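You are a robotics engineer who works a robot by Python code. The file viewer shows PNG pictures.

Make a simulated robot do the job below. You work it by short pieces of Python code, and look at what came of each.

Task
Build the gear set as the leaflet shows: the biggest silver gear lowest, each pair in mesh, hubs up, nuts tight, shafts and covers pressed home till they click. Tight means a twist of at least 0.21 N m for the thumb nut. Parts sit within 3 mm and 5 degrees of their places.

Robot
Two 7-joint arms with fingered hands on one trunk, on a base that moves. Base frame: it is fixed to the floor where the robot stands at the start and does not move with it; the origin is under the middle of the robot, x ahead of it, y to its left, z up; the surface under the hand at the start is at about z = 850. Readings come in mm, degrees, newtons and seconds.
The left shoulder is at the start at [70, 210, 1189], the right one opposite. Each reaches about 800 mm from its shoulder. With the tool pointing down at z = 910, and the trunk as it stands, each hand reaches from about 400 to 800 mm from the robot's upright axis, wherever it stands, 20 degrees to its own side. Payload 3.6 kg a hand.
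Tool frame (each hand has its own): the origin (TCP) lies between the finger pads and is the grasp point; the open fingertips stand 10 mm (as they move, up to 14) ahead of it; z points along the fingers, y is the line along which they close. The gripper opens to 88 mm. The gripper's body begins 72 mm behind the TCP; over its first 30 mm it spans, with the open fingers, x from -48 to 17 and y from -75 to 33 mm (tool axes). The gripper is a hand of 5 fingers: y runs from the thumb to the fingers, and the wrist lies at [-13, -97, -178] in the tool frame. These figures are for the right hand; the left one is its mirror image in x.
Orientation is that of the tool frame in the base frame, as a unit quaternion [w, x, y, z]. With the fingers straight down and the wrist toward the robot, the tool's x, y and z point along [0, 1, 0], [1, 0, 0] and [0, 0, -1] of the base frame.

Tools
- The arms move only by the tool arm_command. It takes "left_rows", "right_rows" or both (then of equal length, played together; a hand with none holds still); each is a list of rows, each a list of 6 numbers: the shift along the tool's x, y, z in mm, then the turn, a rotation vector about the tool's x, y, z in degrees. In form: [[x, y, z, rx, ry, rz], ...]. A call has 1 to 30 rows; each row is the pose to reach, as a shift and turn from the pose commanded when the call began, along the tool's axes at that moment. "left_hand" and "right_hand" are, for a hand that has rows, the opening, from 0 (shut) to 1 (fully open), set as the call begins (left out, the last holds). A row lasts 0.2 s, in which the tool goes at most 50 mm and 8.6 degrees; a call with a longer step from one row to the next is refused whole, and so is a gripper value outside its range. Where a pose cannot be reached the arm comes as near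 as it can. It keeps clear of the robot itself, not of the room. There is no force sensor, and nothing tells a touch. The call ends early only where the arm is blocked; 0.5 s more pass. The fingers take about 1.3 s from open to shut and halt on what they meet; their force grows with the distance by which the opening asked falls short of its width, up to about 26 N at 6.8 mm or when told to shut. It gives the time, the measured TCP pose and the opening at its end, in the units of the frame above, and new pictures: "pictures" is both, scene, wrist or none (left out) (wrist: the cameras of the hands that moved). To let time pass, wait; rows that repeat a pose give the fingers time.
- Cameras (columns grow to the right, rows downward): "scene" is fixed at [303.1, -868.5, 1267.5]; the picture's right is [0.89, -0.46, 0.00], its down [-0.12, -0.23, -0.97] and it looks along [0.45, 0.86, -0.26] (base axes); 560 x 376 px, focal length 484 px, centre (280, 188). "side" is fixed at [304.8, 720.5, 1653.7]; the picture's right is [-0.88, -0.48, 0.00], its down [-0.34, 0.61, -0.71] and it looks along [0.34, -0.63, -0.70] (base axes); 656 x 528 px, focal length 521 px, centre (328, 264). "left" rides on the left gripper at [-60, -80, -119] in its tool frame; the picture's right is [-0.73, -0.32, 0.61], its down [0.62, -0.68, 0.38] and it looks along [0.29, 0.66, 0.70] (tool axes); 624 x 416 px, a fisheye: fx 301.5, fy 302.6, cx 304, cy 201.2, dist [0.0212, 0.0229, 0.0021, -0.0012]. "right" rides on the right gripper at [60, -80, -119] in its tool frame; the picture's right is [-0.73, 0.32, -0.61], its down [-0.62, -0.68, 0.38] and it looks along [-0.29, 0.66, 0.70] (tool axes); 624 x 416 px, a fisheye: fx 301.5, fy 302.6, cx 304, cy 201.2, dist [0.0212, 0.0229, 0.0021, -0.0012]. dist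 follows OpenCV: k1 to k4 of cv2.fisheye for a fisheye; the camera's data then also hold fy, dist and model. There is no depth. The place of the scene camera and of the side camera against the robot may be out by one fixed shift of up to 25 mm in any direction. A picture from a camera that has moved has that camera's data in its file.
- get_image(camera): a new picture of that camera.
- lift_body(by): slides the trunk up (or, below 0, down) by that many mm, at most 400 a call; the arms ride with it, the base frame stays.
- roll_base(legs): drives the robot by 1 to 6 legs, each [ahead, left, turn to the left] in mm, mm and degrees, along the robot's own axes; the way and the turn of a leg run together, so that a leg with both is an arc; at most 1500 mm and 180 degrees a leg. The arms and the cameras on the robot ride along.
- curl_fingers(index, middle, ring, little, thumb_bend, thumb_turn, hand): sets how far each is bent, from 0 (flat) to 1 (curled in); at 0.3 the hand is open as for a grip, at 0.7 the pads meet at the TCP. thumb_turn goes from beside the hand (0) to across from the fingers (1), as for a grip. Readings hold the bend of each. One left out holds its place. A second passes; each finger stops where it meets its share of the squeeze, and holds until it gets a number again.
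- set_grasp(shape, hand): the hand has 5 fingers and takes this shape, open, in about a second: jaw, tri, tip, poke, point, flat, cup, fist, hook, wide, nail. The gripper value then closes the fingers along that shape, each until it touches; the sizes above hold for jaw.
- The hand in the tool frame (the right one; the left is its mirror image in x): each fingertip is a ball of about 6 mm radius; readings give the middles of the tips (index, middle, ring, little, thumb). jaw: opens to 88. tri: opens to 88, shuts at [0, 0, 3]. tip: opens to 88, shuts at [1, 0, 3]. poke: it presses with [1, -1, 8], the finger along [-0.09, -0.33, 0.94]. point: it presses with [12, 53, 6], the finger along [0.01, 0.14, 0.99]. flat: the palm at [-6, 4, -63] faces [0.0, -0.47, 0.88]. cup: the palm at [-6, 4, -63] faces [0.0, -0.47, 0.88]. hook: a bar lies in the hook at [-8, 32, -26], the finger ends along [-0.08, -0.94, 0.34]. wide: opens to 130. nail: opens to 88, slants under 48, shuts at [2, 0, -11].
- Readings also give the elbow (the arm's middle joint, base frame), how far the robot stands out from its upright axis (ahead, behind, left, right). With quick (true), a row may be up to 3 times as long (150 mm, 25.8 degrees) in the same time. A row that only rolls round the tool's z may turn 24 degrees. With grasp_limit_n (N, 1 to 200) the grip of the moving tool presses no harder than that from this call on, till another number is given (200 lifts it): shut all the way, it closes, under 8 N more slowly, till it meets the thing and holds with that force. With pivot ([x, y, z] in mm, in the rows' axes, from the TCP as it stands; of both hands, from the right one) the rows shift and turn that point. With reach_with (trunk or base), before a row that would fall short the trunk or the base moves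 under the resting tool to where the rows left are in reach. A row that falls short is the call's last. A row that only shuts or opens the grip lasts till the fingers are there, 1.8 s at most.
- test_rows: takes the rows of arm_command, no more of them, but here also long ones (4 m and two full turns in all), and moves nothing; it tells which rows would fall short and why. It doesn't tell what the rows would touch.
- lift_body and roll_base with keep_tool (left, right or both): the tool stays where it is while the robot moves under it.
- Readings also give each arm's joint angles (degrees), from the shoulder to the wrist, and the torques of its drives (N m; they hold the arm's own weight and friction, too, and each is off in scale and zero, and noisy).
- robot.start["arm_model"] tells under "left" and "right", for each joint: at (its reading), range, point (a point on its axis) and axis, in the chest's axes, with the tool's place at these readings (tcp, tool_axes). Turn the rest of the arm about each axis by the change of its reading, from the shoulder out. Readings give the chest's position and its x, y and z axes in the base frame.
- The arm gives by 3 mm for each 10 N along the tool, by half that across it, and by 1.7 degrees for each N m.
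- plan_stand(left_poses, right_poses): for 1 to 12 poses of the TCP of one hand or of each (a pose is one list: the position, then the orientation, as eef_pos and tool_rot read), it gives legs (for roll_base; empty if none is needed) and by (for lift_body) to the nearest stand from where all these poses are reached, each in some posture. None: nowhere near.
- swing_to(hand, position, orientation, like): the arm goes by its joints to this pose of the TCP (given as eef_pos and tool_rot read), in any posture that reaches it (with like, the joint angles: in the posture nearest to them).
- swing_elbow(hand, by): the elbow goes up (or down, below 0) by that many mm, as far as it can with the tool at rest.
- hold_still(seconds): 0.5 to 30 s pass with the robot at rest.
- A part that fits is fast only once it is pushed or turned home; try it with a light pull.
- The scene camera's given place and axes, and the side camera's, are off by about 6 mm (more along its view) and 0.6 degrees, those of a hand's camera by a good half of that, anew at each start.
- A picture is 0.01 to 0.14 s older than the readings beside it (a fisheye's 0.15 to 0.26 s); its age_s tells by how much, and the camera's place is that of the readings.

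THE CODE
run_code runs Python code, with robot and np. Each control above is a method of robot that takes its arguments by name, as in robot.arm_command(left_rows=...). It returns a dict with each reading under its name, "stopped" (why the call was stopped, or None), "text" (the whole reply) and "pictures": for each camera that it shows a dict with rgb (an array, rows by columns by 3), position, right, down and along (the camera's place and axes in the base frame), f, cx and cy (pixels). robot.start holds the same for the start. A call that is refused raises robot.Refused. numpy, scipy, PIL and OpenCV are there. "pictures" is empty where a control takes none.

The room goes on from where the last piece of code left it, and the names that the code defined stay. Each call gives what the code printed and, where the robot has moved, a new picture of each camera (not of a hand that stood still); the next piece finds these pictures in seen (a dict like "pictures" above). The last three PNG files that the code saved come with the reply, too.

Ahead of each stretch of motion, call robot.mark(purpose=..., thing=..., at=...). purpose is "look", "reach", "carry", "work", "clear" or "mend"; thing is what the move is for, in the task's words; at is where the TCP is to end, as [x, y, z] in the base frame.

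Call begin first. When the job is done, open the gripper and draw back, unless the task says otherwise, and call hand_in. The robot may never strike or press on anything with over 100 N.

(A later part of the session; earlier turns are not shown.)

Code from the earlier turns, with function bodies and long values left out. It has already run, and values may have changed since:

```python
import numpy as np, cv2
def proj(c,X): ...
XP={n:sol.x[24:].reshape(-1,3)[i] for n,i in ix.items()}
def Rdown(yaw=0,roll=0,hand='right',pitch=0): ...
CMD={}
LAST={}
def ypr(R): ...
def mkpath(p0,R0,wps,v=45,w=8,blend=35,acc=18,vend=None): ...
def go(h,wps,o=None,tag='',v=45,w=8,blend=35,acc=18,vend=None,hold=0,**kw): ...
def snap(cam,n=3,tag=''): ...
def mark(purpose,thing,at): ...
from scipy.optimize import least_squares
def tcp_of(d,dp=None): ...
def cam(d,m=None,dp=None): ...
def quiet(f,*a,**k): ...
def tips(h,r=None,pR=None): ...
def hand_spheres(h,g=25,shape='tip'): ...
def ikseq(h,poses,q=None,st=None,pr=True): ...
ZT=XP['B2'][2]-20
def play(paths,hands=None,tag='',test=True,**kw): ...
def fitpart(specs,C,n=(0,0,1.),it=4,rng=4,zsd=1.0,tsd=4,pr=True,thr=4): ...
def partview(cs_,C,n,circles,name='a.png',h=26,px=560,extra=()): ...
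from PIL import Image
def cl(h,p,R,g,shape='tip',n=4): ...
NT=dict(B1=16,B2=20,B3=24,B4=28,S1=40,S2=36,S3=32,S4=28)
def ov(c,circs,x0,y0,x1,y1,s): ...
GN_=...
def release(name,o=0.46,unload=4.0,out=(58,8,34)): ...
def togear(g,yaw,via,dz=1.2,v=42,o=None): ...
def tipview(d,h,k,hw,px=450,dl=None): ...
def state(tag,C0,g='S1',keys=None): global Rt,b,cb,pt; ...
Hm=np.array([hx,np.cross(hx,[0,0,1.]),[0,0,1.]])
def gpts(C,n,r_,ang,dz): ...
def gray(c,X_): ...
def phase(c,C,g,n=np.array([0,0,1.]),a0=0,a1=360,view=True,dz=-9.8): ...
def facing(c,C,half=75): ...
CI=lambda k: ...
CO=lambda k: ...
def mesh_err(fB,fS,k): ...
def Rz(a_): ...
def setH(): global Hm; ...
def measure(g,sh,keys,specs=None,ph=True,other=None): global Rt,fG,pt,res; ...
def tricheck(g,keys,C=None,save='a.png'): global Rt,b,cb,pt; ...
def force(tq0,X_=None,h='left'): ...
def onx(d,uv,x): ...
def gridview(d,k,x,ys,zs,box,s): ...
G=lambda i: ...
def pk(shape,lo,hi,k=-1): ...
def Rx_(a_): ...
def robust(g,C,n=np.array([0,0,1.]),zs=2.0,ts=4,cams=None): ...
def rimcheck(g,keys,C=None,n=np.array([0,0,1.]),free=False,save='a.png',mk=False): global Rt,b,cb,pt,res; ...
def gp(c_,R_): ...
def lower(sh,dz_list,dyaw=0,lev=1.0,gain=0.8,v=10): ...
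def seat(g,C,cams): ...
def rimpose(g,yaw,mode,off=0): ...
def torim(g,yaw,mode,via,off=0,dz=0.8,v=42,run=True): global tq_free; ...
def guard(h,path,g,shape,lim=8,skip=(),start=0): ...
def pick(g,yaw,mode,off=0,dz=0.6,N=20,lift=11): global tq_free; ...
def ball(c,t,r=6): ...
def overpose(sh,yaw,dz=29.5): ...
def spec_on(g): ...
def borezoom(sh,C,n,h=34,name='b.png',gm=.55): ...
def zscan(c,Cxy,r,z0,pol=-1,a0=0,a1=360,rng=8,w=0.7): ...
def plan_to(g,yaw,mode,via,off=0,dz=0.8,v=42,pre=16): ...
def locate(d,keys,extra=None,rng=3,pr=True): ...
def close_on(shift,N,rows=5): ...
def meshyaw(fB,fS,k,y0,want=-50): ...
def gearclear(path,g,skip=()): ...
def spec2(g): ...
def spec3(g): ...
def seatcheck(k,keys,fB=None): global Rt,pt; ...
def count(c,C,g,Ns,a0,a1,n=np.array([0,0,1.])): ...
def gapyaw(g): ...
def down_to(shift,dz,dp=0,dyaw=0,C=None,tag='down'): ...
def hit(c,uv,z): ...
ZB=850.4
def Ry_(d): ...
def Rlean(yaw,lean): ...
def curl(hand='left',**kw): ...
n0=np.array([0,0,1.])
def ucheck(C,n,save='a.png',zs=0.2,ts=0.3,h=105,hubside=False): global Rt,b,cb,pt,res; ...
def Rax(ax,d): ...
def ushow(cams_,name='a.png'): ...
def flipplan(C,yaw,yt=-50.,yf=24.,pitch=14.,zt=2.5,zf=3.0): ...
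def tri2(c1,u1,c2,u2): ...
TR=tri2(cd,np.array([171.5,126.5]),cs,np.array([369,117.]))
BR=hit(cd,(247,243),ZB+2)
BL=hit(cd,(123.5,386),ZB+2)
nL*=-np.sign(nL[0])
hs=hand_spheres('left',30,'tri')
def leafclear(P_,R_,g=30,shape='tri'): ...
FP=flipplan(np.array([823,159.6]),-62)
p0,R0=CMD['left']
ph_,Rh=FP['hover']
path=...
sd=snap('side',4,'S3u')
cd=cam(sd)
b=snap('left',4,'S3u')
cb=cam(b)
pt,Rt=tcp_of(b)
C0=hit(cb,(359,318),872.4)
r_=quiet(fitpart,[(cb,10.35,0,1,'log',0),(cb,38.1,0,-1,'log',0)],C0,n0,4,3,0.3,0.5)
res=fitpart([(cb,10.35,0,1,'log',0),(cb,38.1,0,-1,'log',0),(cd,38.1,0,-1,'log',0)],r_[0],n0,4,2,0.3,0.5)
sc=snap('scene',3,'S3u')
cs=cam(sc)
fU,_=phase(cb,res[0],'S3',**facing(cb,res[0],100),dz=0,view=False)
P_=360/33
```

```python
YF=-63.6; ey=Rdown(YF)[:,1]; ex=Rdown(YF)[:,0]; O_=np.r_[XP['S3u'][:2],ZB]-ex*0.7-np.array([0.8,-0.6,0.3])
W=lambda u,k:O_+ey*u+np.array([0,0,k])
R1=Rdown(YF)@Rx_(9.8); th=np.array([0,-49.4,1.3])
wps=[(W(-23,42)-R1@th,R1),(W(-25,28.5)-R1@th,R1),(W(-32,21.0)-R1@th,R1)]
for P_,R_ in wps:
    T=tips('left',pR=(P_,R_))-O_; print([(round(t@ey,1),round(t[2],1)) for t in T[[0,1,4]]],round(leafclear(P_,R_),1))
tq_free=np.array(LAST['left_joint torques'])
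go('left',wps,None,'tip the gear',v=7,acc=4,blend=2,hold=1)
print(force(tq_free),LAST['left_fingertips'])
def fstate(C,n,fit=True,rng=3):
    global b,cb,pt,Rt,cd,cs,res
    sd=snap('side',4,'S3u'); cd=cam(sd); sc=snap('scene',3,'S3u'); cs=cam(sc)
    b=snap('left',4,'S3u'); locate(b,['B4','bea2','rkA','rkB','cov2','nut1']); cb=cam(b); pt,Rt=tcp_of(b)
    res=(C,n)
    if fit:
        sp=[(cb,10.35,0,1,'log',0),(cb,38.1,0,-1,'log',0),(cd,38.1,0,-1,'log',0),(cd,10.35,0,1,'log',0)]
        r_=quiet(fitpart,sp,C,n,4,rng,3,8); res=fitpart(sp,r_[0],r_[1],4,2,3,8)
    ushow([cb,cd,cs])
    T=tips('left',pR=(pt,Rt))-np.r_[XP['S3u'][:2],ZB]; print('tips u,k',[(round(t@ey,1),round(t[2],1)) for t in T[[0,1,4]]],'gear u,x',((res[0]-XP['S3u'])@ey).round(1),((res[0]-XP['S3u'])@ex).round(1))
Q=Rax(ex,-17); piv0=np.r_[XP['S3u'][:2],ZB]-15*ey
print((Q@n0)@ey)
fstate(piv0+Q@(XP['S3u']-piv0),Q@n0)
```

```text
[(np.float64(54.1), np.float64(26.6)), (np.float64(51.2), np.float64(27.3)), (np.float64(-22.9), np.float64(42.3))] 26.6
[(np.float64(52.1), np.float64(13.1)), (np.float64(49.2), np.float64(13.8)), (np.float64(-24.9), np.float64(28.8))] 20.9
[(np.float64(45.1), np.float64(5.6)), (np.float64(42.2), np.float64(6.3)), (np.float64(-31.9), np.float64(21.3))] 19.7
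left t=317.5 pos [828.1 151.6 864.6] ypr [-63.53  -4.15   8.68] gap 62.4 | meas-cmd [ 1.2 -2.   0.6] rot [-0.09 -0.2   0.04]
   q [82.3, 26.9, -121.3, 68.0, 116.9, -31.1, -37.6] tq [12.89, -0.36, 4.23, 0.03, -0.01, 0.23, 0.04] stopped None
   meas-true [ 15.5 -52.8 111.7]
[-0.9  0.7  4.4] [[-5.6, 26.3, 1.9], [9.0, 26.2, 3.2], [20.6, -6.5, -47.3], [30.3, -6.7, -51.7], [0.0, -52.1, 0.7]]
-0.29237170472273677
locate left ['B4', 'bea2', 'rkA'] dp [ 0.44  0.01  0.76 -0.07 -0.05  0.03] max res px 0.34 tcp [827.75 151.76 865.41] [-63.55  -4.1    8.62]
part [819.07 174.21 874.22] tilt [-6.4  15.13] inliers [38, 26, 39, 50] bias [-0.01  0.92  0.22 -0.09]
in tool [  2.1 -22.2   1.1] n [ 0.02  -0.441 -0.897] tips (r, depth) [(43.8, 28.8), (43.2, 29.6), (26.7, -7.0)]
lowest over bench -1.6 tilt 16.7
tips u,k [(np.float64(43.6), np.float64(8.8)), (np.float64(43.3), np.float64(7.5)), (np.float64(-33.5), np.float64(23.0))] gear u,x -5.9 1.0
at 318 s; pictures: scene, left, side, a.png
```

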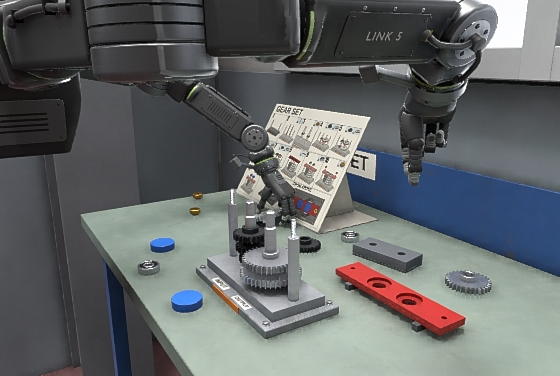

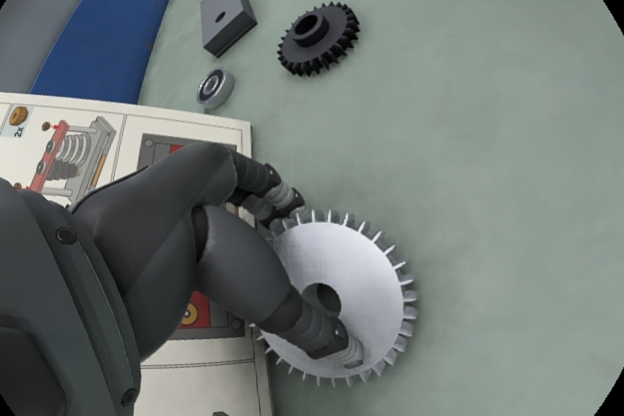

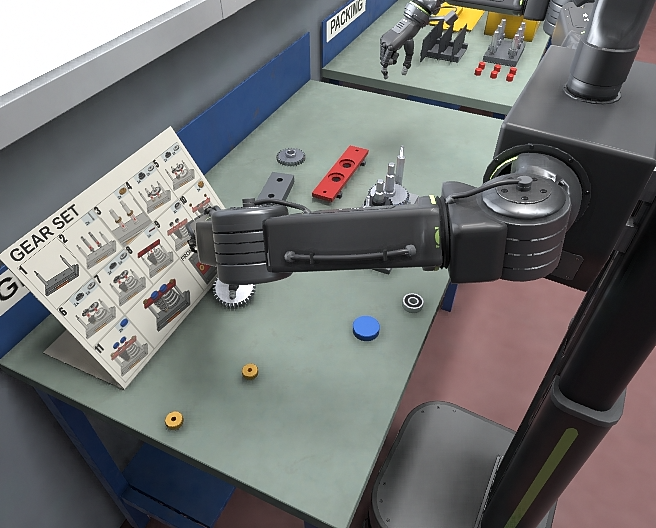

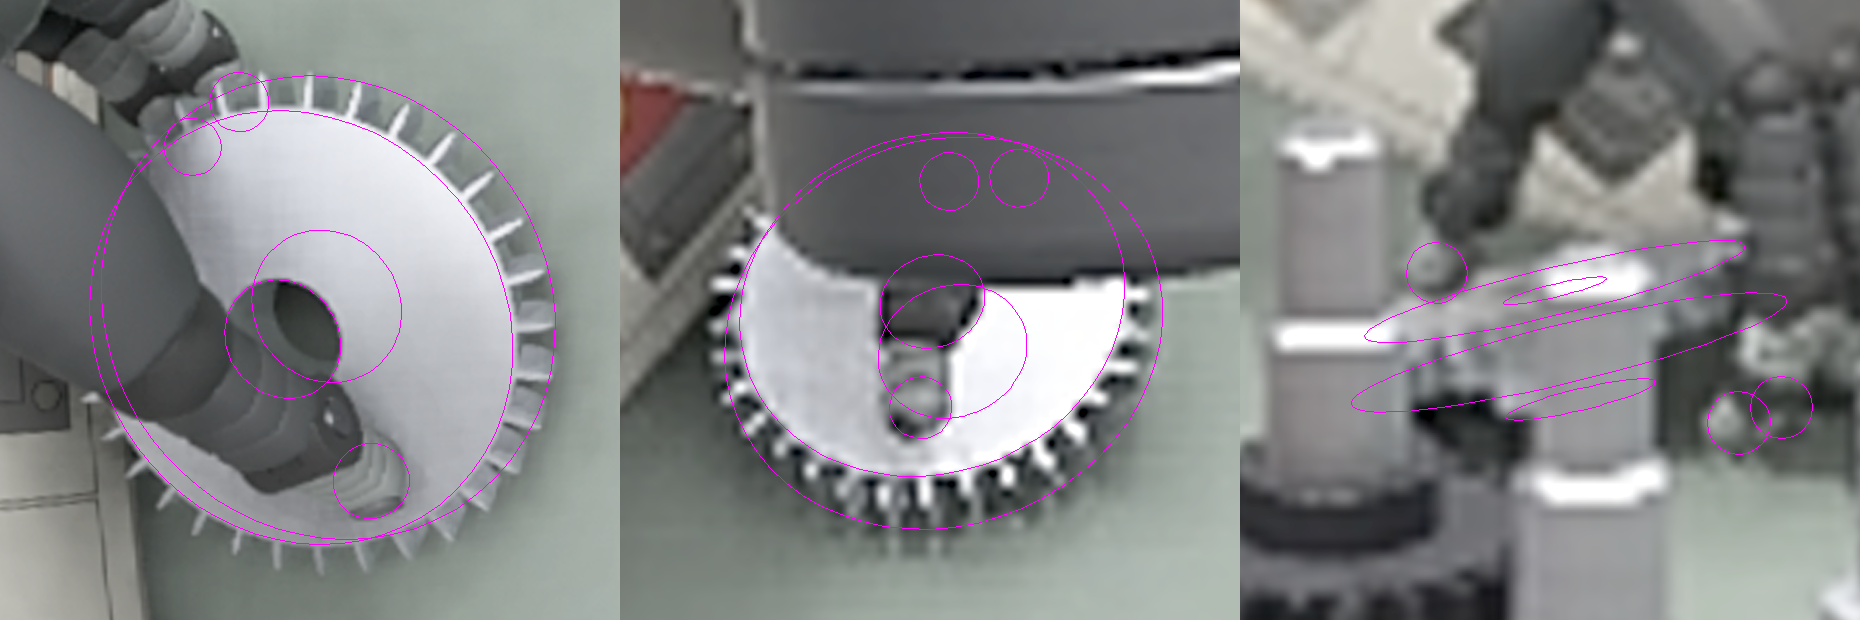

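```python
curl(index=0.65,middle=0.64)
fstate(*res)
Image.fromarray((255*(np.array(cb['rgb'],float)[150:400,190:430]/255)**.6).astype('uint8')).resize((960,1000),Image.LANCZOS).save('b.png')
```

```text
[0.64, 0.64, 0.95, 0.96, 0.33, 0.98] [[-5.2, 11.7, 3.6], [9.0, 13.0, 4.3], [20.6, -6.5, -47.3], [30.3, -6.7, -51.7], [0.0, -52.1, 0.7]] None
locate left ['B4', 'bea2', 'rkA'] dp [ 0.5   0.32  0.19 -0.04 -0.05  0.08] max res px 0.22 tcp [827.82 151.82 864.8 ] [-63.51  -4.09   8.66]
part [818.99 174.64 874.22] tilt [-7.47 15.18] inliers [38, 20, 39, 49] bias [ 0.14  0.03  0.13 -0.06]
in tool [  2.3 -22.7   0.6] n [ 0.004 -0.45  -0.893] tips (r, depth) [(30.2, 24.7), (30.9, 25.9), (26.4, -6.6)]
lowest over bench -1.6 tilt 17.2
tips u,k [(np.float64(28.9), np.float64(8.9)), (np.float64(30.1), np.float64(8.0)), (np.float64(-33.5), np.float64(22.4))] gear u,x -6.4 1.1
at 318 s; pictures: scene, left, side, a.png, b.png
```

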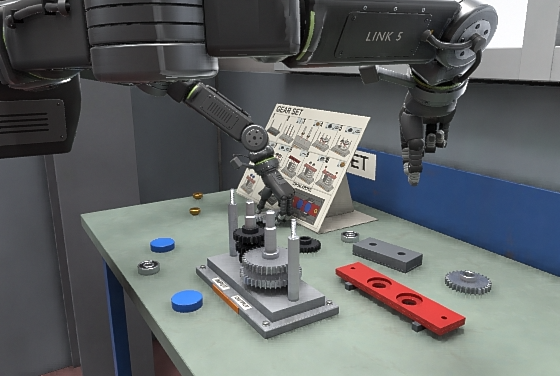

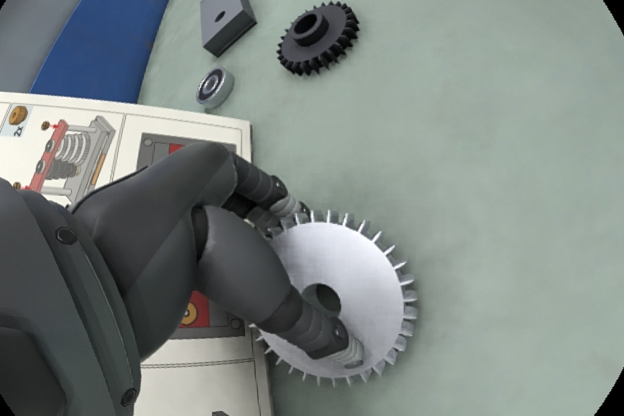

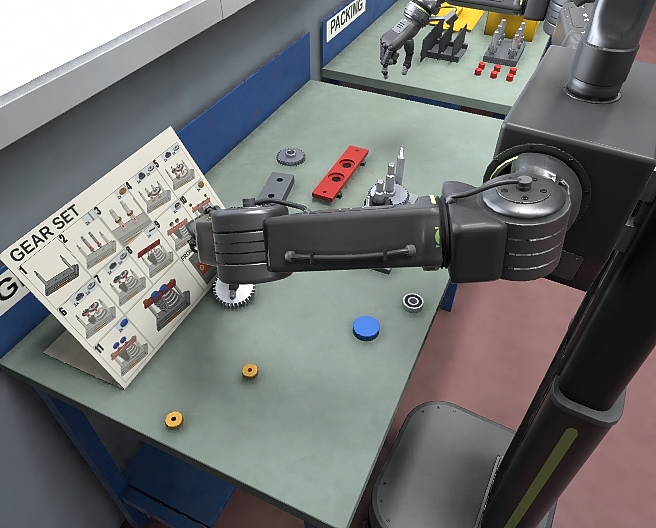

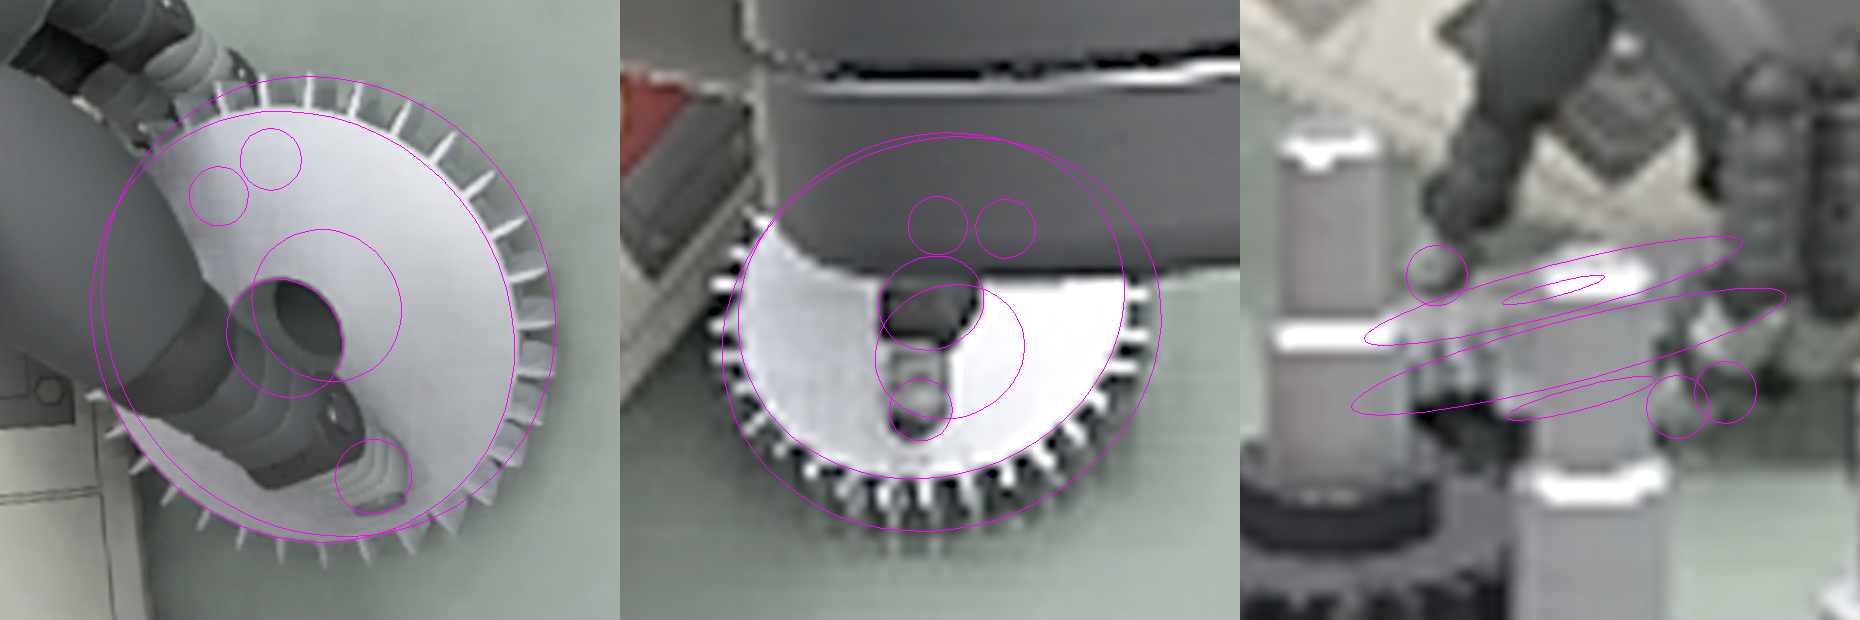

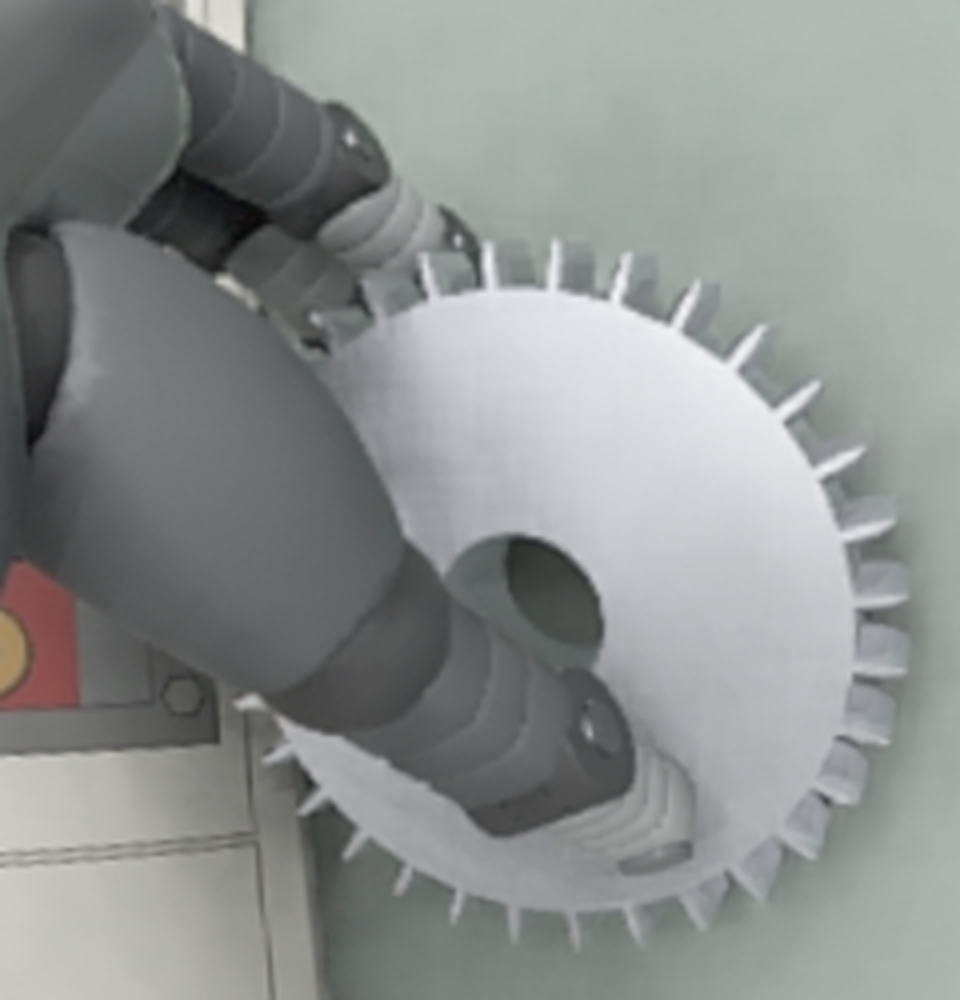

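```python
p1,R1=CMD['left']; dvis=pt-p1; print(dvis)
piv=np.r_[XP['S3u'][:2],ZB]-44.5*ey
def arcpose(a_,up=0):
    Q=Rax(ex,-a_); return piv+Q@(p1+dvis-piv)-dvis+[0,0,up],Q@R1
path=[arcpose(a_,-0.8) for a_ in(2.5,7,12.5,18,23.5,28,30)]
print([round(leafclear(*x),1) for x in path])
play({'left':path},None,'turn up')
print(force(tq_free),LAST['left_fingertips'])
C17,n17=res
Q=Rax(ex,-29); fstate(piv+Q@(C17-piv),Q@n17,rng=4)
```

```text
[ 0.89432552 -1.77615087  0.82505749]
[21.8, 26.3, 31.8, 37.2, 42.6, 46.9, 48.8]
left t=320.3 pos [819.  166.9 893.7] ypr [-63.72   8.74 -17.72] gap 49.7 | meas-cmd [-1.  -0.6  1.2] rot [ 0.31  0.06 -0.09]
   q [58.3, 45.2, -86.0, 76.2, 134.5, -27.8, -77.0] tq [10.05, 3.68, 4.75, 1.1, 0.02, -0.05, -0.02] stopped None
   meas-true [ 11.9 -50.1 111.4]
[ 4.2 -4.5  0.8] [[-4.2, 11.4, 4.0], [9.0, 13.0, 4.3], [20.6, -6.5, -47.3], [30.3, -6.7, -51.7], [-0.6, -52.9, 0.3]]
locate left ['B4', 'bea2', 'rkA', 'rkB'] dp [ 0.71  0.25 -0.27  0.25  0.04  0.02] max res px 0.51 tcp [819.87 166.57 892.52] [-63.79   8.73 -17.46]
part [808.3  191.7  887.96] tilt [-15.06  34.39] inliers [26, 39, 23, 18] bias [-0.14  0.04 -0.12 -0.09]
in tool [  0.5 -25.2   1.1] n [ 0.033 -0.363 -0.931] tips (r, depth) [(33.3, 22.7), (35.6, 23.1), (25.6, -4.2)]
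lowest over bench -0.4 tilt 40.9
tips u,k [(np.float64(13.3), np.float64(42.2)), (np.float64(15.0), np.float64(42.5)), (np.float64(-48.5), np.float64(24.1))] gear u,x -26.4 -0.9
at 320 s; pictures: scene, left, side, a.png
```

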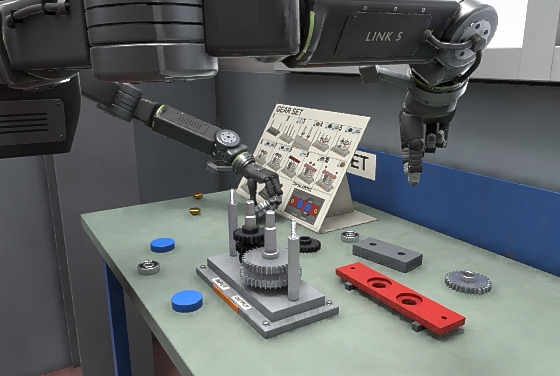

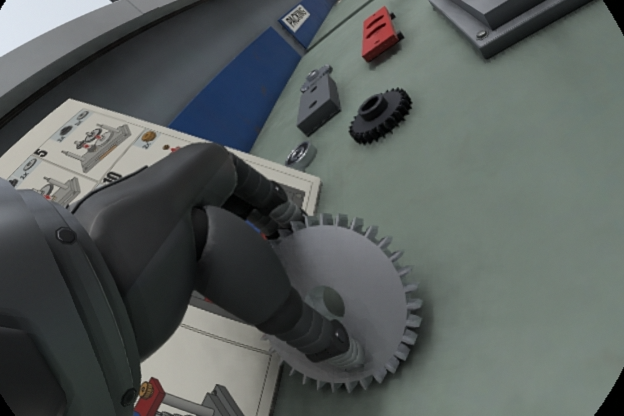

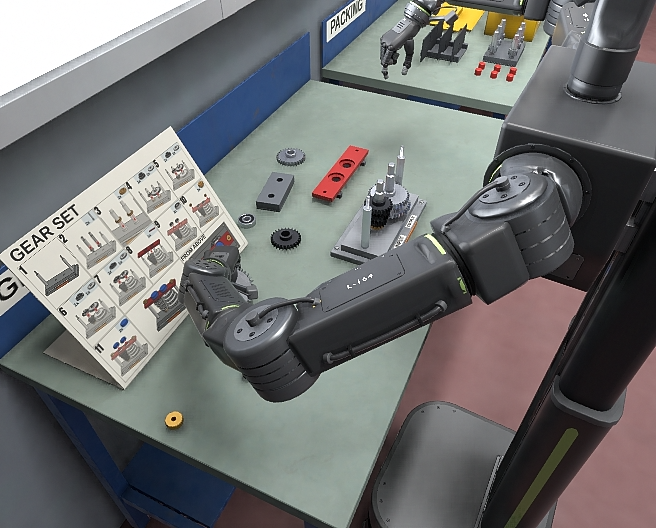

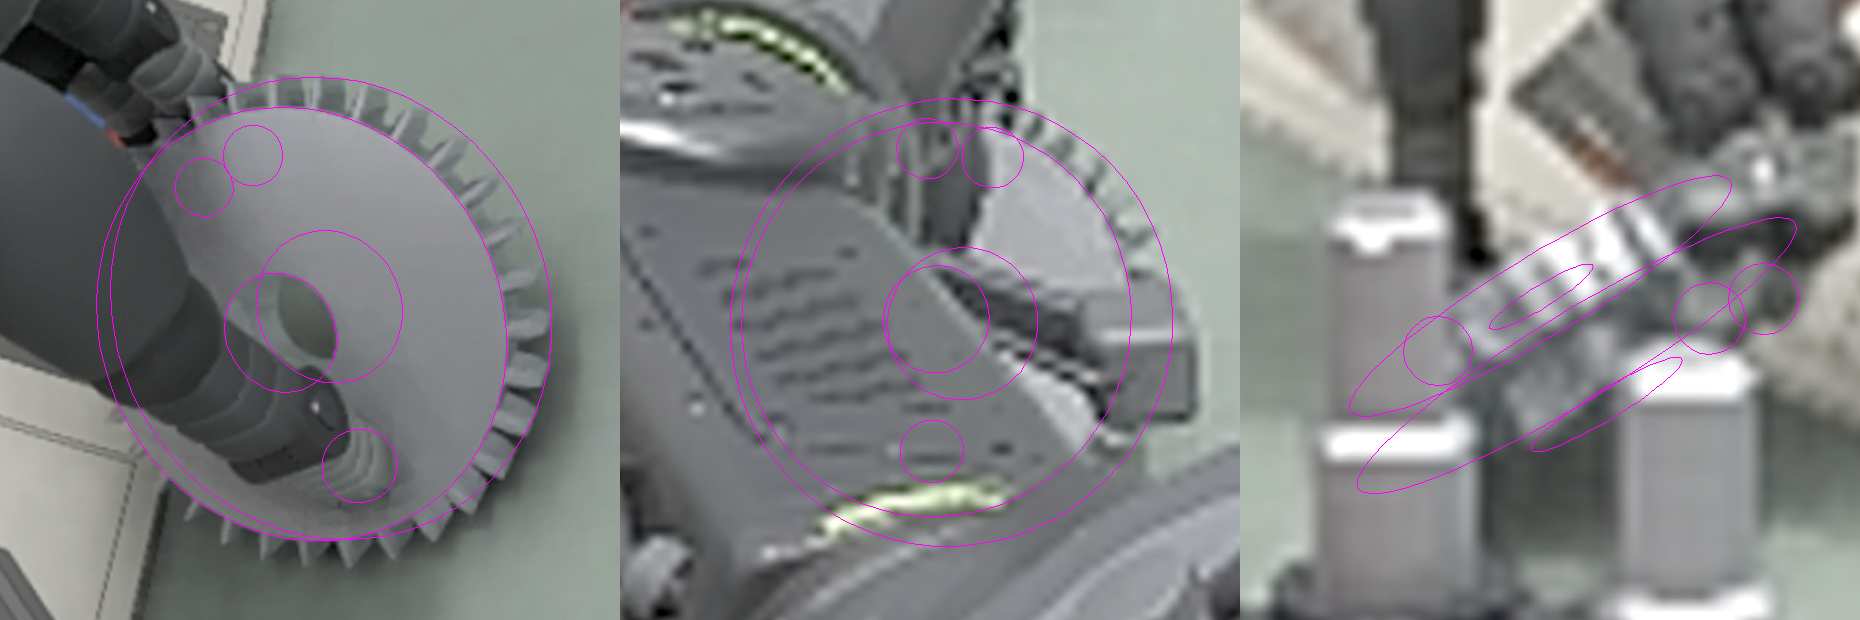

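```python
p1,R1=CMD['left']; dvis=pt-p1
lowp=gpts(res[0],res[1],43.75,np.arange(0,360,2),-12.3); lowp=lowp[np.argmin(lowp[:,2])]
upiv=(lowp-XP['S3u'])@ey; print('pivot u',upiv)
piv=np.r_[XP['S3u'][:2],ZB]+upiv*ey
path=[arcpose(a_,0) for a_ in(2.5,7,12.5,18,22,25)]
pe,Re=path[-1]
path+=[(pe-ey*s+[0,0,dz],Re) for s,dz in((5,1),(12,2.5),(20,4),(28,5),(36,5),(43,5),(48,5))]
ikseq('left',path[5::3])
for P_,R_ in path[5::2]:
    T=tips('left',pR=(P_+dvis,R_))-np.r_[XP['S3u'][:2],ZB]; print([(round(t@ey),round(t[2])) for t in T[[0,1,4]]],cl('left',P_,R_,50,'tri',1),(P_+R_@np.array([-60,-80,-119.])).round())
play({'left':path},None,'push over')
print(force(tq_free),LAST['left_fingertips'])
Q=Rax(ex,-(125-41)); fstate(piv-12*ey+Q@(res[0]-piv-12.3*res[1]),Q@res[1],fit=False)
```

```text
pivot u -51.367543640752245
    [810. 188. 911.] [  35.   43.  -56.   67.  158.  -45. -112.] err 0.0 margin 6.0 elbow [ 474.  429. 1086.] wrist [735. 368. 967.]
    [801. 206. 915.] [  34.   46.  -55.   69.  159.  -47. -112.] err 0.0 margin 5.0 elbow [ 465.  441. 1092.] wrist [726. 386. 971.]
    [791. 226. 916.] [  32.   49.  -54.   70.  160.  -49. -113.] err 0.0 margin 4.0 elbow [ 454.  451. 1096.] wrist [716. 406. 972.]
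[(-11, 66), (-9, 67), (-59, 23)] [('table', 14.0, [-0.0, -50.0, 3.0])] [694. 287. 938.]
[(-23, 68), (-21, 69), (-71, 25)] [('table', 16.5, [-0.0, -50.0, 3.0])] [688. 298. 940.]
[(-39, 71), (-37, 72), (-87, 28)] [('table', 19.0, [-0.0, -50.0, 3.0])] [681. 312. 943.]
[(-54, 71), (-52, 72), (-102, 28)] [('table', 19.0, [-0.0, -50.0, 3.0])] [674. 326. 943.]
left t=323.4 pos [789.1 231.7 913.9] ypr [-63.62  18.7  -39.6 ] gap 40.9 | meas-cmd [ 0.6  0.8 -1.9] rot [-0.22 -0.29  0.14]
   q [22.0, 42.9, -33.4, 70.7, 141.1, -53.5, -103.3] tq [9.12, 5.86, 5.28, 4.18, 0.78, -0.36, 0.0] stopped None
   meas-true [ 11.6 -47.9 104. ]
[ 9.6 -8.5 -5. ] [[-3.9, 6.0, 3.7], [9.0, 13.0, 4.3], [20.6, -6.5, -47.3], [30.3, -6.7, -51.7], [-0.9, -50.3, 1.1]]
locate left ['B4', 'bea2'] dp [ 0.15 -0.05 -0.31  0.05  0.02 -0.01] max res px 0.48 tcp [789.87 231.27 913.75] [-63.59  18.63 -39.58]
in tool [ -1.7 -25.9   7.7] n [ 0.032 -0.983 -0.183] tips (r, depth) [(9.8, 37.2), (15.8, 43.7), (2.0, -18.7)]
lowest over bench -7.1 tilt 124.9
tips u,k [(np.float64(-63.2), np.float64(65.0)), (np.float64(-57.9), np.float64(69.6)), (np.float64(-104.5), np.float64(26.7))] gear u,x -88.0 -1.3
at 323 s; pictures: scene, left, side, a.png
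```

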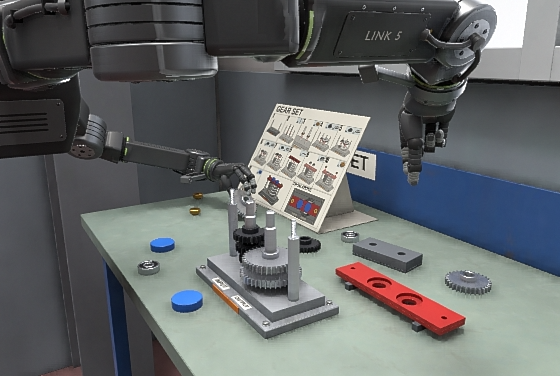

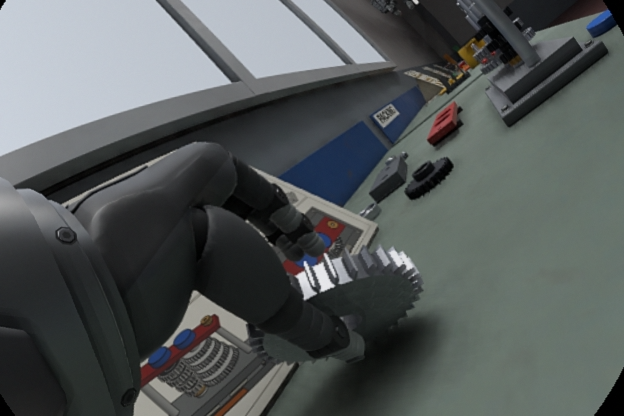

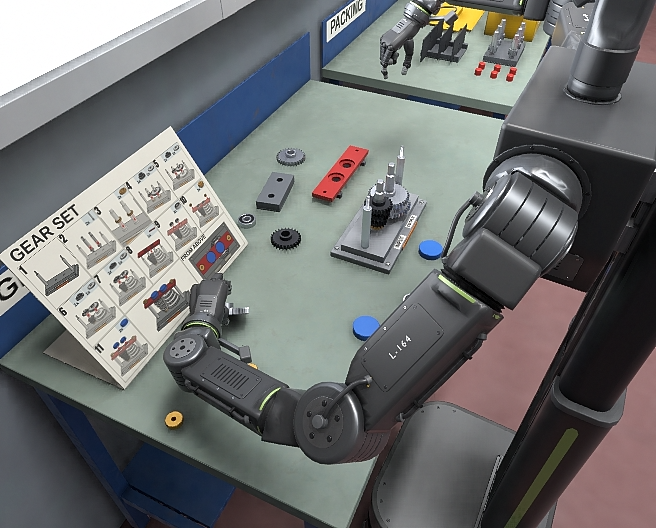

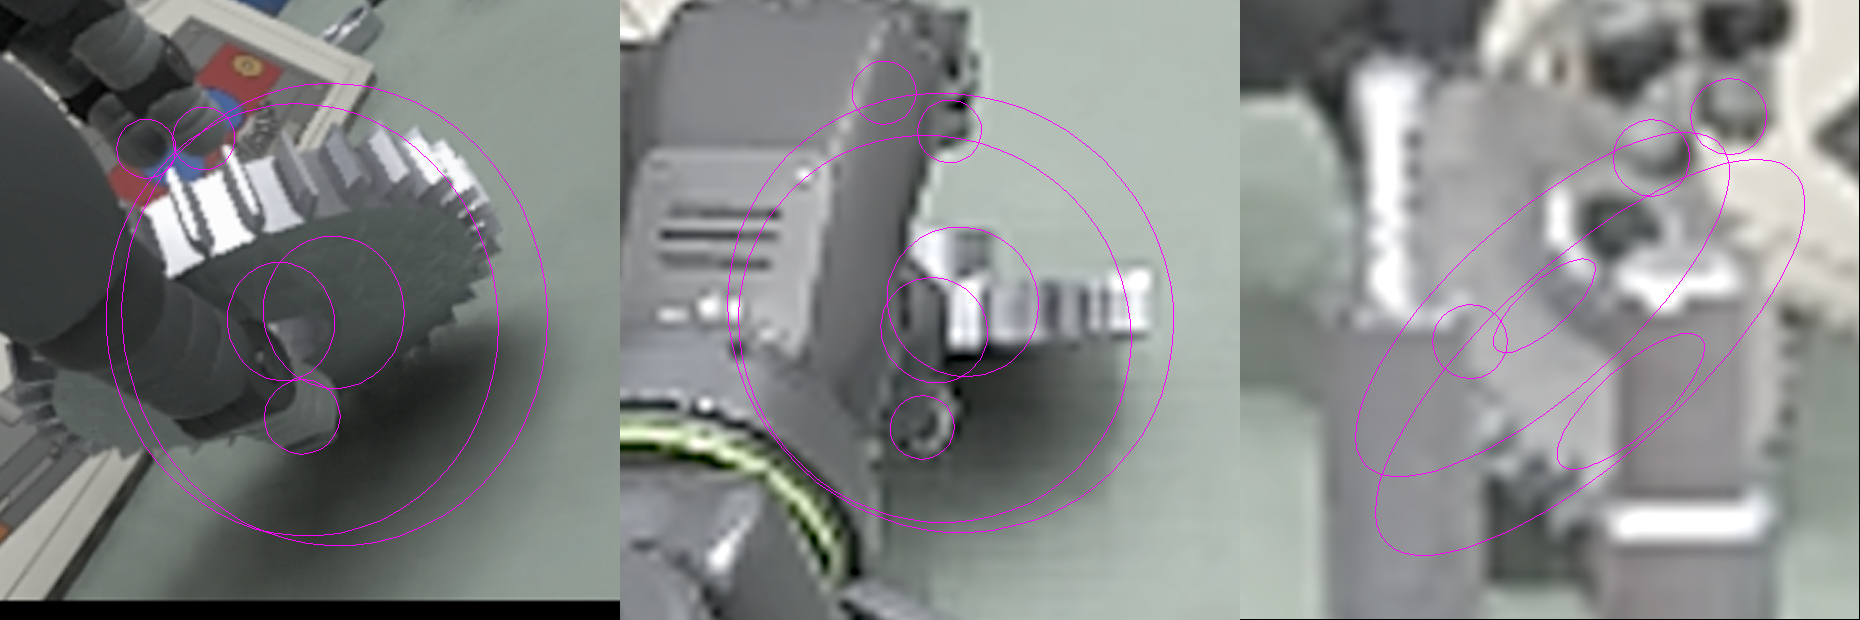

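```python
pe,Re=CMD['left']
path=[(pe-ey*s+[0,0,dz],Re) for s,dz in((5,-1.5),(13,-5),(22,-9),(31,-13),(40,-15),(48,-15.5),(55,-15.5),(62,-15),(68,-12))]
ikseq('left',path[2::3]+[path[-1]])
print([cl('left',P_,R_,50,'tri',1) for P_,R_ in path[4::2]])
play({'left':path},None,'let down')
print(LAST['left_fingertips'])
```

```text
[779. 251. 907.] [  21.   44.  -33.   69.  142.  -56. -105.] err 0.0 margin 22.0 elbow [ 429.  440. 1065.] wrist [704. 430. 963.]
    [767. 274. 900.] [  19.   45.  -31.   67.  144.  -59. -107.] err 0.0 margin 20.0 elbow [ 421.  446. 1067.] wrist [692. 454. 957.]
    [758. 292. 904.] [  17.   47.  -30.   67.  145.  -61. -108.] err 0.0 margin 19.0 elbow [ 413.  455. 1073.] wrist [683. 472. 960.]
    [758. 292. 904.] [  17.   47.  -30.   67.  145.  -61. -108.] err 0.0 margin 19.0 elbow [ 413.  455. 1073.] wrist [683. 472. 960.]
[[('table', 4.0, [-0.0, -50.0, 3.0])], [('table', 3.5, [-0.0, -50.0, 3.0])], [('table', 7.0, [-0.0, -50.0, 3.0])]]
left t=325.7 pos [759.4 291.2 903.7] ypr [-63.67  18.66 -39.48] gap 40.9 | meas-cmd [ 1.1 -0.6 -0.1] rot [-0.07 -0.25  0.13]
   q [15.6, 46.0, -25.4, 67.5, 142.0, -62.4, -106.5] tq [7.23, 7.82, 4.77, 3.72, 0.59, -0.39, 0.08] stopped None
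   meas-true [ 11.8 -50.1 101.7]
[[-3.9, 6.0, 3.7], [9.0, 13.0, 4.3], [20.6, -6.5, -47.3], [30.3, -6.7, -51.7], [-1.2, -49.4, 1.0]]
at 326 s; pictures: scene, left, side
```

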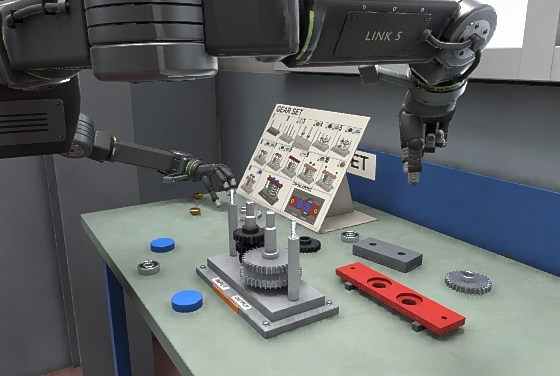

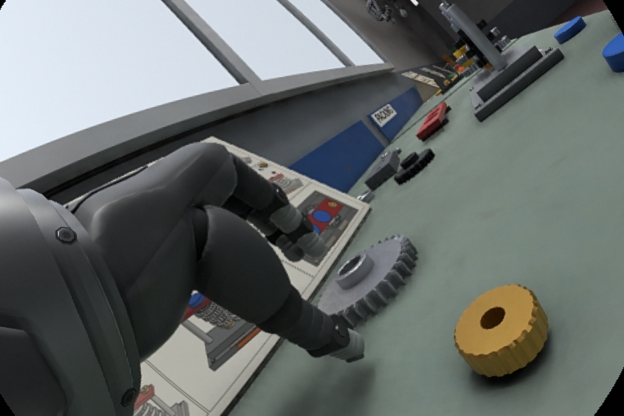

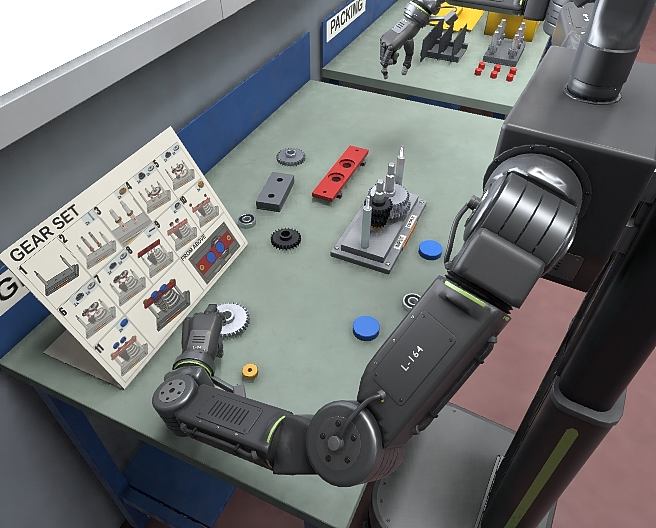

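```python
sd=snap('side',4,'S3'); cd=cam(sd)
b=snap('left',4,'S3'); locate(b,['B4','bea2','nut1','cov2']); cb=cam(b); pt,Rt=tcp_of(b)
C0=hit(cb,(349,265),872.4); print(C0)
sp=[(cb,10.35,0,1,'log',0),(cb,38.1,-9.8,-1,'log',1),(cd,38.1,-9.8,-1,'log',0)]
r_=quiet(fitpart,sp,C0,n0,4,4,0.3,0.5); res=fitpart(sp,r_[0],n0,4,2,0.3,0.5)
partview([cb,cd],res[0],n0,[(15,0),(38.1,-9.8),(43.75,-22)],'a.png',h=60,px=700)
XP['S3']=np.r_[res[0][:2],872.4]; XP.pop('S3u')
fS,_=phase(cb,res[0],'S3',**facing(cb,res[0],70),view=False)
def hpose(g,yaw,ht=15.8,hf=7.4):
    R_=Rdown(yaw); Rt_=NT[g]*1.25+2.5; rf=Rt_-1.3; span=rf+19.2
    ph=np.degrees(np.arcsin((ht-hf-1.2)/span)); yo=min(49.5,Rt_+1.5); yc=yo-Rt_-7.5
    H=ht+2.3-(19.2-yc)*np.sin(np.radians(ph))
    return np.r_[XP[g][:2],ZT+H]-R_@np.array([0.2,yc,0]),R_@Rx_(ph),min((2*yo-12)/88,1)
P_=360/33; yw=-48+((fS+P_/2+48)+P_/2)%P_-P_/2; print('yaw',yw)
p,Rg,o=hpose('S3',yw); print(p,ypr(Rg),o)
p0,R0=CMD['left']
path=mkpath(p0,R0,[(p0+[0,0,22],R0@Rx_(10)),(p+[-2,6,42],Rg@Rx_(-8)),(p+[0,0,18],Rg)],v=14,w=8,acc=6,blend=12)
print(len(path),min(leafclear(*x,46) for x in path))
for P_,R_ in path: print(((P_+np.array([[0,46,3],[0,10,3],[0,-47,2]])@R_.T)[:,2]-ZB).round(),end=' ')
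ikseq('left',path[::3]+[(p,Rg)]);
```

```text
locate left ['bea2', 'nut1'] dp [ 0.74  0.18 -0.19  0.13  0.05  0.08] max res px 0.36 tcp [759.85 291.57 903.14] [-63.58  18.64 -39.36]
[789.26085829 242.88798683 872.4       ]
part [788.26 243.75 872.47] tilt [0.27 0.2 ] inliers [70, 23, 44] bias [-0.65 -0.06  0.15]
S3 phase 6.55 pitch 10.91 score 0.78
yaw -53.45454545454545
[791.67368116 238.81063579 867.53454532] [-53.45454545  -3.98772826   5.38375   ] 0.8920454545454546
10 50.46791668411064
[88. 63. 25.] [95. 73. 38.] [94. 76. 47.] [87. 72. 49.] [78. 67. 51.] [69. 62. 53.] [59. 57. 54.] [47. 47. 50.] [33. 37. 42.] [27. 31. 39.]     [758. 292. 909.] [  16.   48.  -27.   70.  140.  -60. -103.] err 0.0 margin 21.0 elbow [ 409.  457. 1073.] wrist [684. 469. 974.]
    [768. 277. 921.] [ 24.  56. -39.  85. 120. -45. -75.] err 0.0 margin 36.0 elbow [ 422.  482. 1112.] wrist [ 701.  424. 1042.]
    [787. 249. 910.] [ 37.  50. -49.  90.  81. -51. -34.] err 0.0 margin 30.0 elbow [ 468.  460. 1115.] wrist [ 735.  344. 1081.]
    [792. 239. 886.] [ 42.  44. -54.  84.  71. -58. -27.] err 0.0 margin 23.0 elbow [ 496.  435. 1110.] wrist [ 757.  307. 1073.]
    [792. 239. 868.] [ 41.  43. -55.  82.  71. -56. -28.] err 0.0 margin 25.0 elbow [ 496.  430. 1104.] wrist [ 757.  307. 1055.]
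at 326 s; pictures: a.png
```

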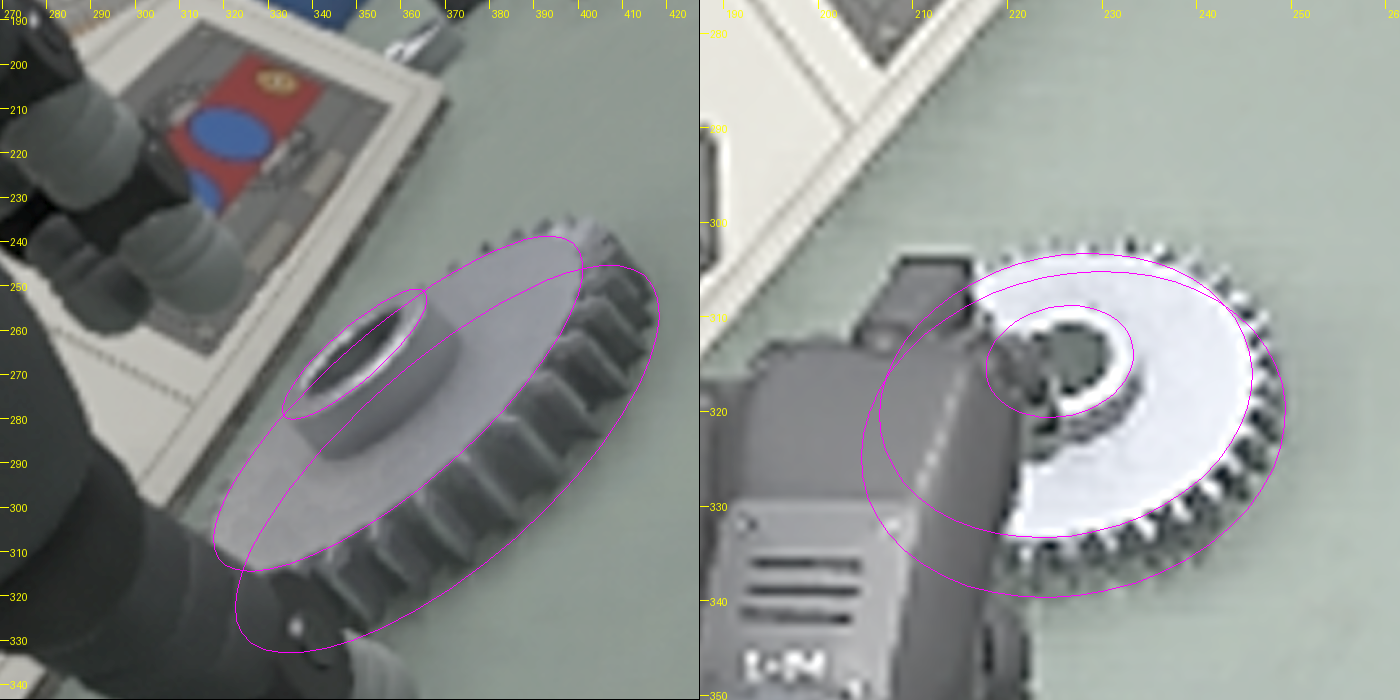

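```python
mark('mend',GN_['S3'],p)
play({'left':path},{'left':o},'to S3'); tq_free=np.array(LAST['left_joint torques'])
KS3=['cov2','nut1','B4','bea2']
im=rimcheck('S3',KS3); dy=gapyaw('S3')
print(LAST['left_fingertips'])
```

```text
left t=328.1 pos [793.  236.9 885.6] ypr [-53.34  -3.75   5.15] gap 78.5 | meas-cmd [ 1.3 -1.9  0.1] rot [-0.23 -0.24  0.1 ]
   q [49.3, 47.8, -66.0, 85.5, 76.6, -51.5, -24.4] tq [11.56, 2.74, 5.66, 2.68, 0.07, 0.18, 0.07] stopped None
   meas-true [ 13.6 -52.  105.7]
no landmarks: readings only
part [787.45 242.43 870.55] tilt [-0.03 -0.04] inliers [66, 38, 45] bias [-0.06 -0.16  0.04]
in tool [-1.16 -5.39 14.99] n [-0.1  0. ] | tips (r,x,h over bottom) [(51.9, -5.4, 26.4), (52.1, 8.7, 26.2), (22.4, 21.7, 82.0), (31.9, 31.3, 86.4), (39.0, 2.5, 37.0)] gap 78.5 vis-cmd [ 0.9 -1.3 -0.7]
S3 phase 6.36 pitch 10.91 score 2.16
hand dir -53.5 turn -0.2
[[-6.6, 45.2, 2.9], [7.5, 45.0, 3.1], [20.6, -6.5, -47.3], [30.3, -6.7, -51.7], [1.4, -46.0, 2.4]]
at 328 s; pictures: scene, left, side, a.png
```

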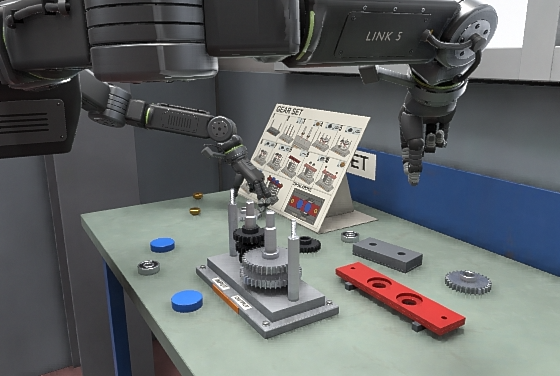

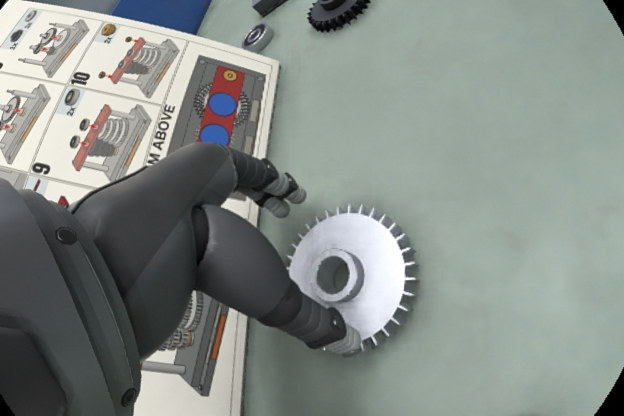

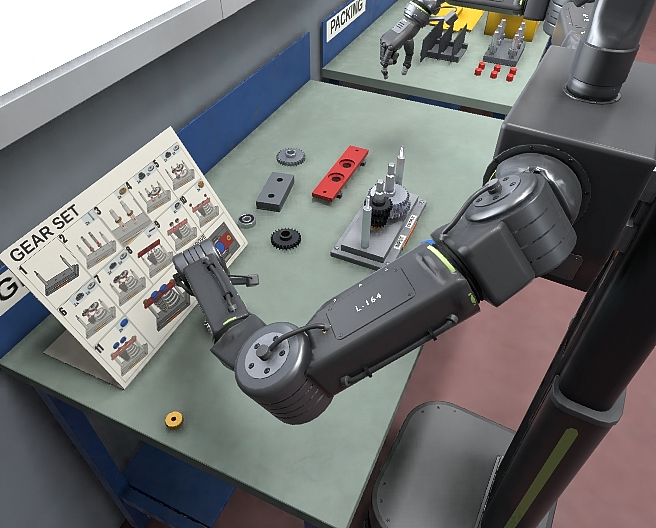

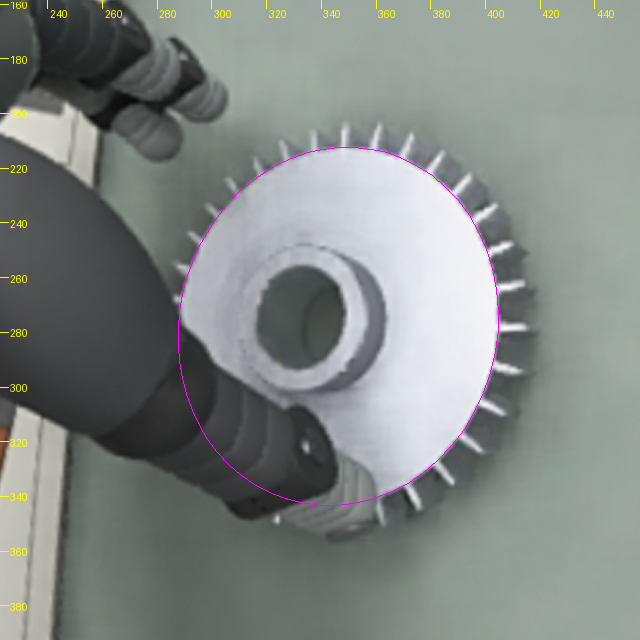

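```python
down_to((-1.5,0.0),18.0)
def rimfix(g,keys):
    global b,cb,pt,Rt,res
    b=snap('left',4,g); locate(b,keys); cb=cam(b); pt,Rt=tcp_of(b); setH()
    r_=robust(g,XP[g],n0,0.2,0.3); c_=np.array(cb['position']); C=c_+(r_[0]-c_)*(872.4-c_[2])/(r_[0][2]-c_[2]); res=(C,n0)
    T=tips('left',pR=(pt,Rt))-C
    print('on bench: in tool',(Rt.T@(C-pt)).round(2),'tips (r,x,h)',[(round(float(np.hypot(*t[:2])),1),round(float(Hm[0]@t),1),round(float(t[2]+20),1)) for t in T[[0,1,4]]],'tcp z',pt[2].round(1),LAST['left_eef_pos'][2])
rimfix('S3',KS3)
```

```text
left t=329.2 pos [791.  237.5 867.1] ypr [-53.45  -3.61   5.08] gap 78.5 | meas-cmd [ 0.5 -0.4 -0.4] rot [-0.3  -0.38 -0.01]
   q [47.8, 46.6, -66.3, 83.3, 76.2, -49.8, -25.8] tq [10.64, 2.72, 5.71, 2.74, 0.02, 0.34, 0.01] stopped None
   meas-true [ 13.6 -51.3 105.1]
resid [ 0.5 -0.4 -0.4] force [-1.   0.6  1.8]
locate left ['bea2'] dp [ 0.26 -0.09  1.16 -0.18 -0.06  0.04] max res px 0.26 tcp [791.29 237.44 868.38] [-53.44  -3.57   4.98]
part [787.31 242.86 872.11] tilt [-0.69  0.35] inliers [56, 28, 41] bias [ 0.07 -0.1  -0.05]
on bench: in tool [-0.1  -7.25 -3.26] tips (r,x,h) [(51.9, -6.5, 8.3), (51.8, 7.6, 8.1), (39.2, 1.5, 18.5)] tcp z 868.4 867.1
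at 329 s; pictures: scene, left, side
```

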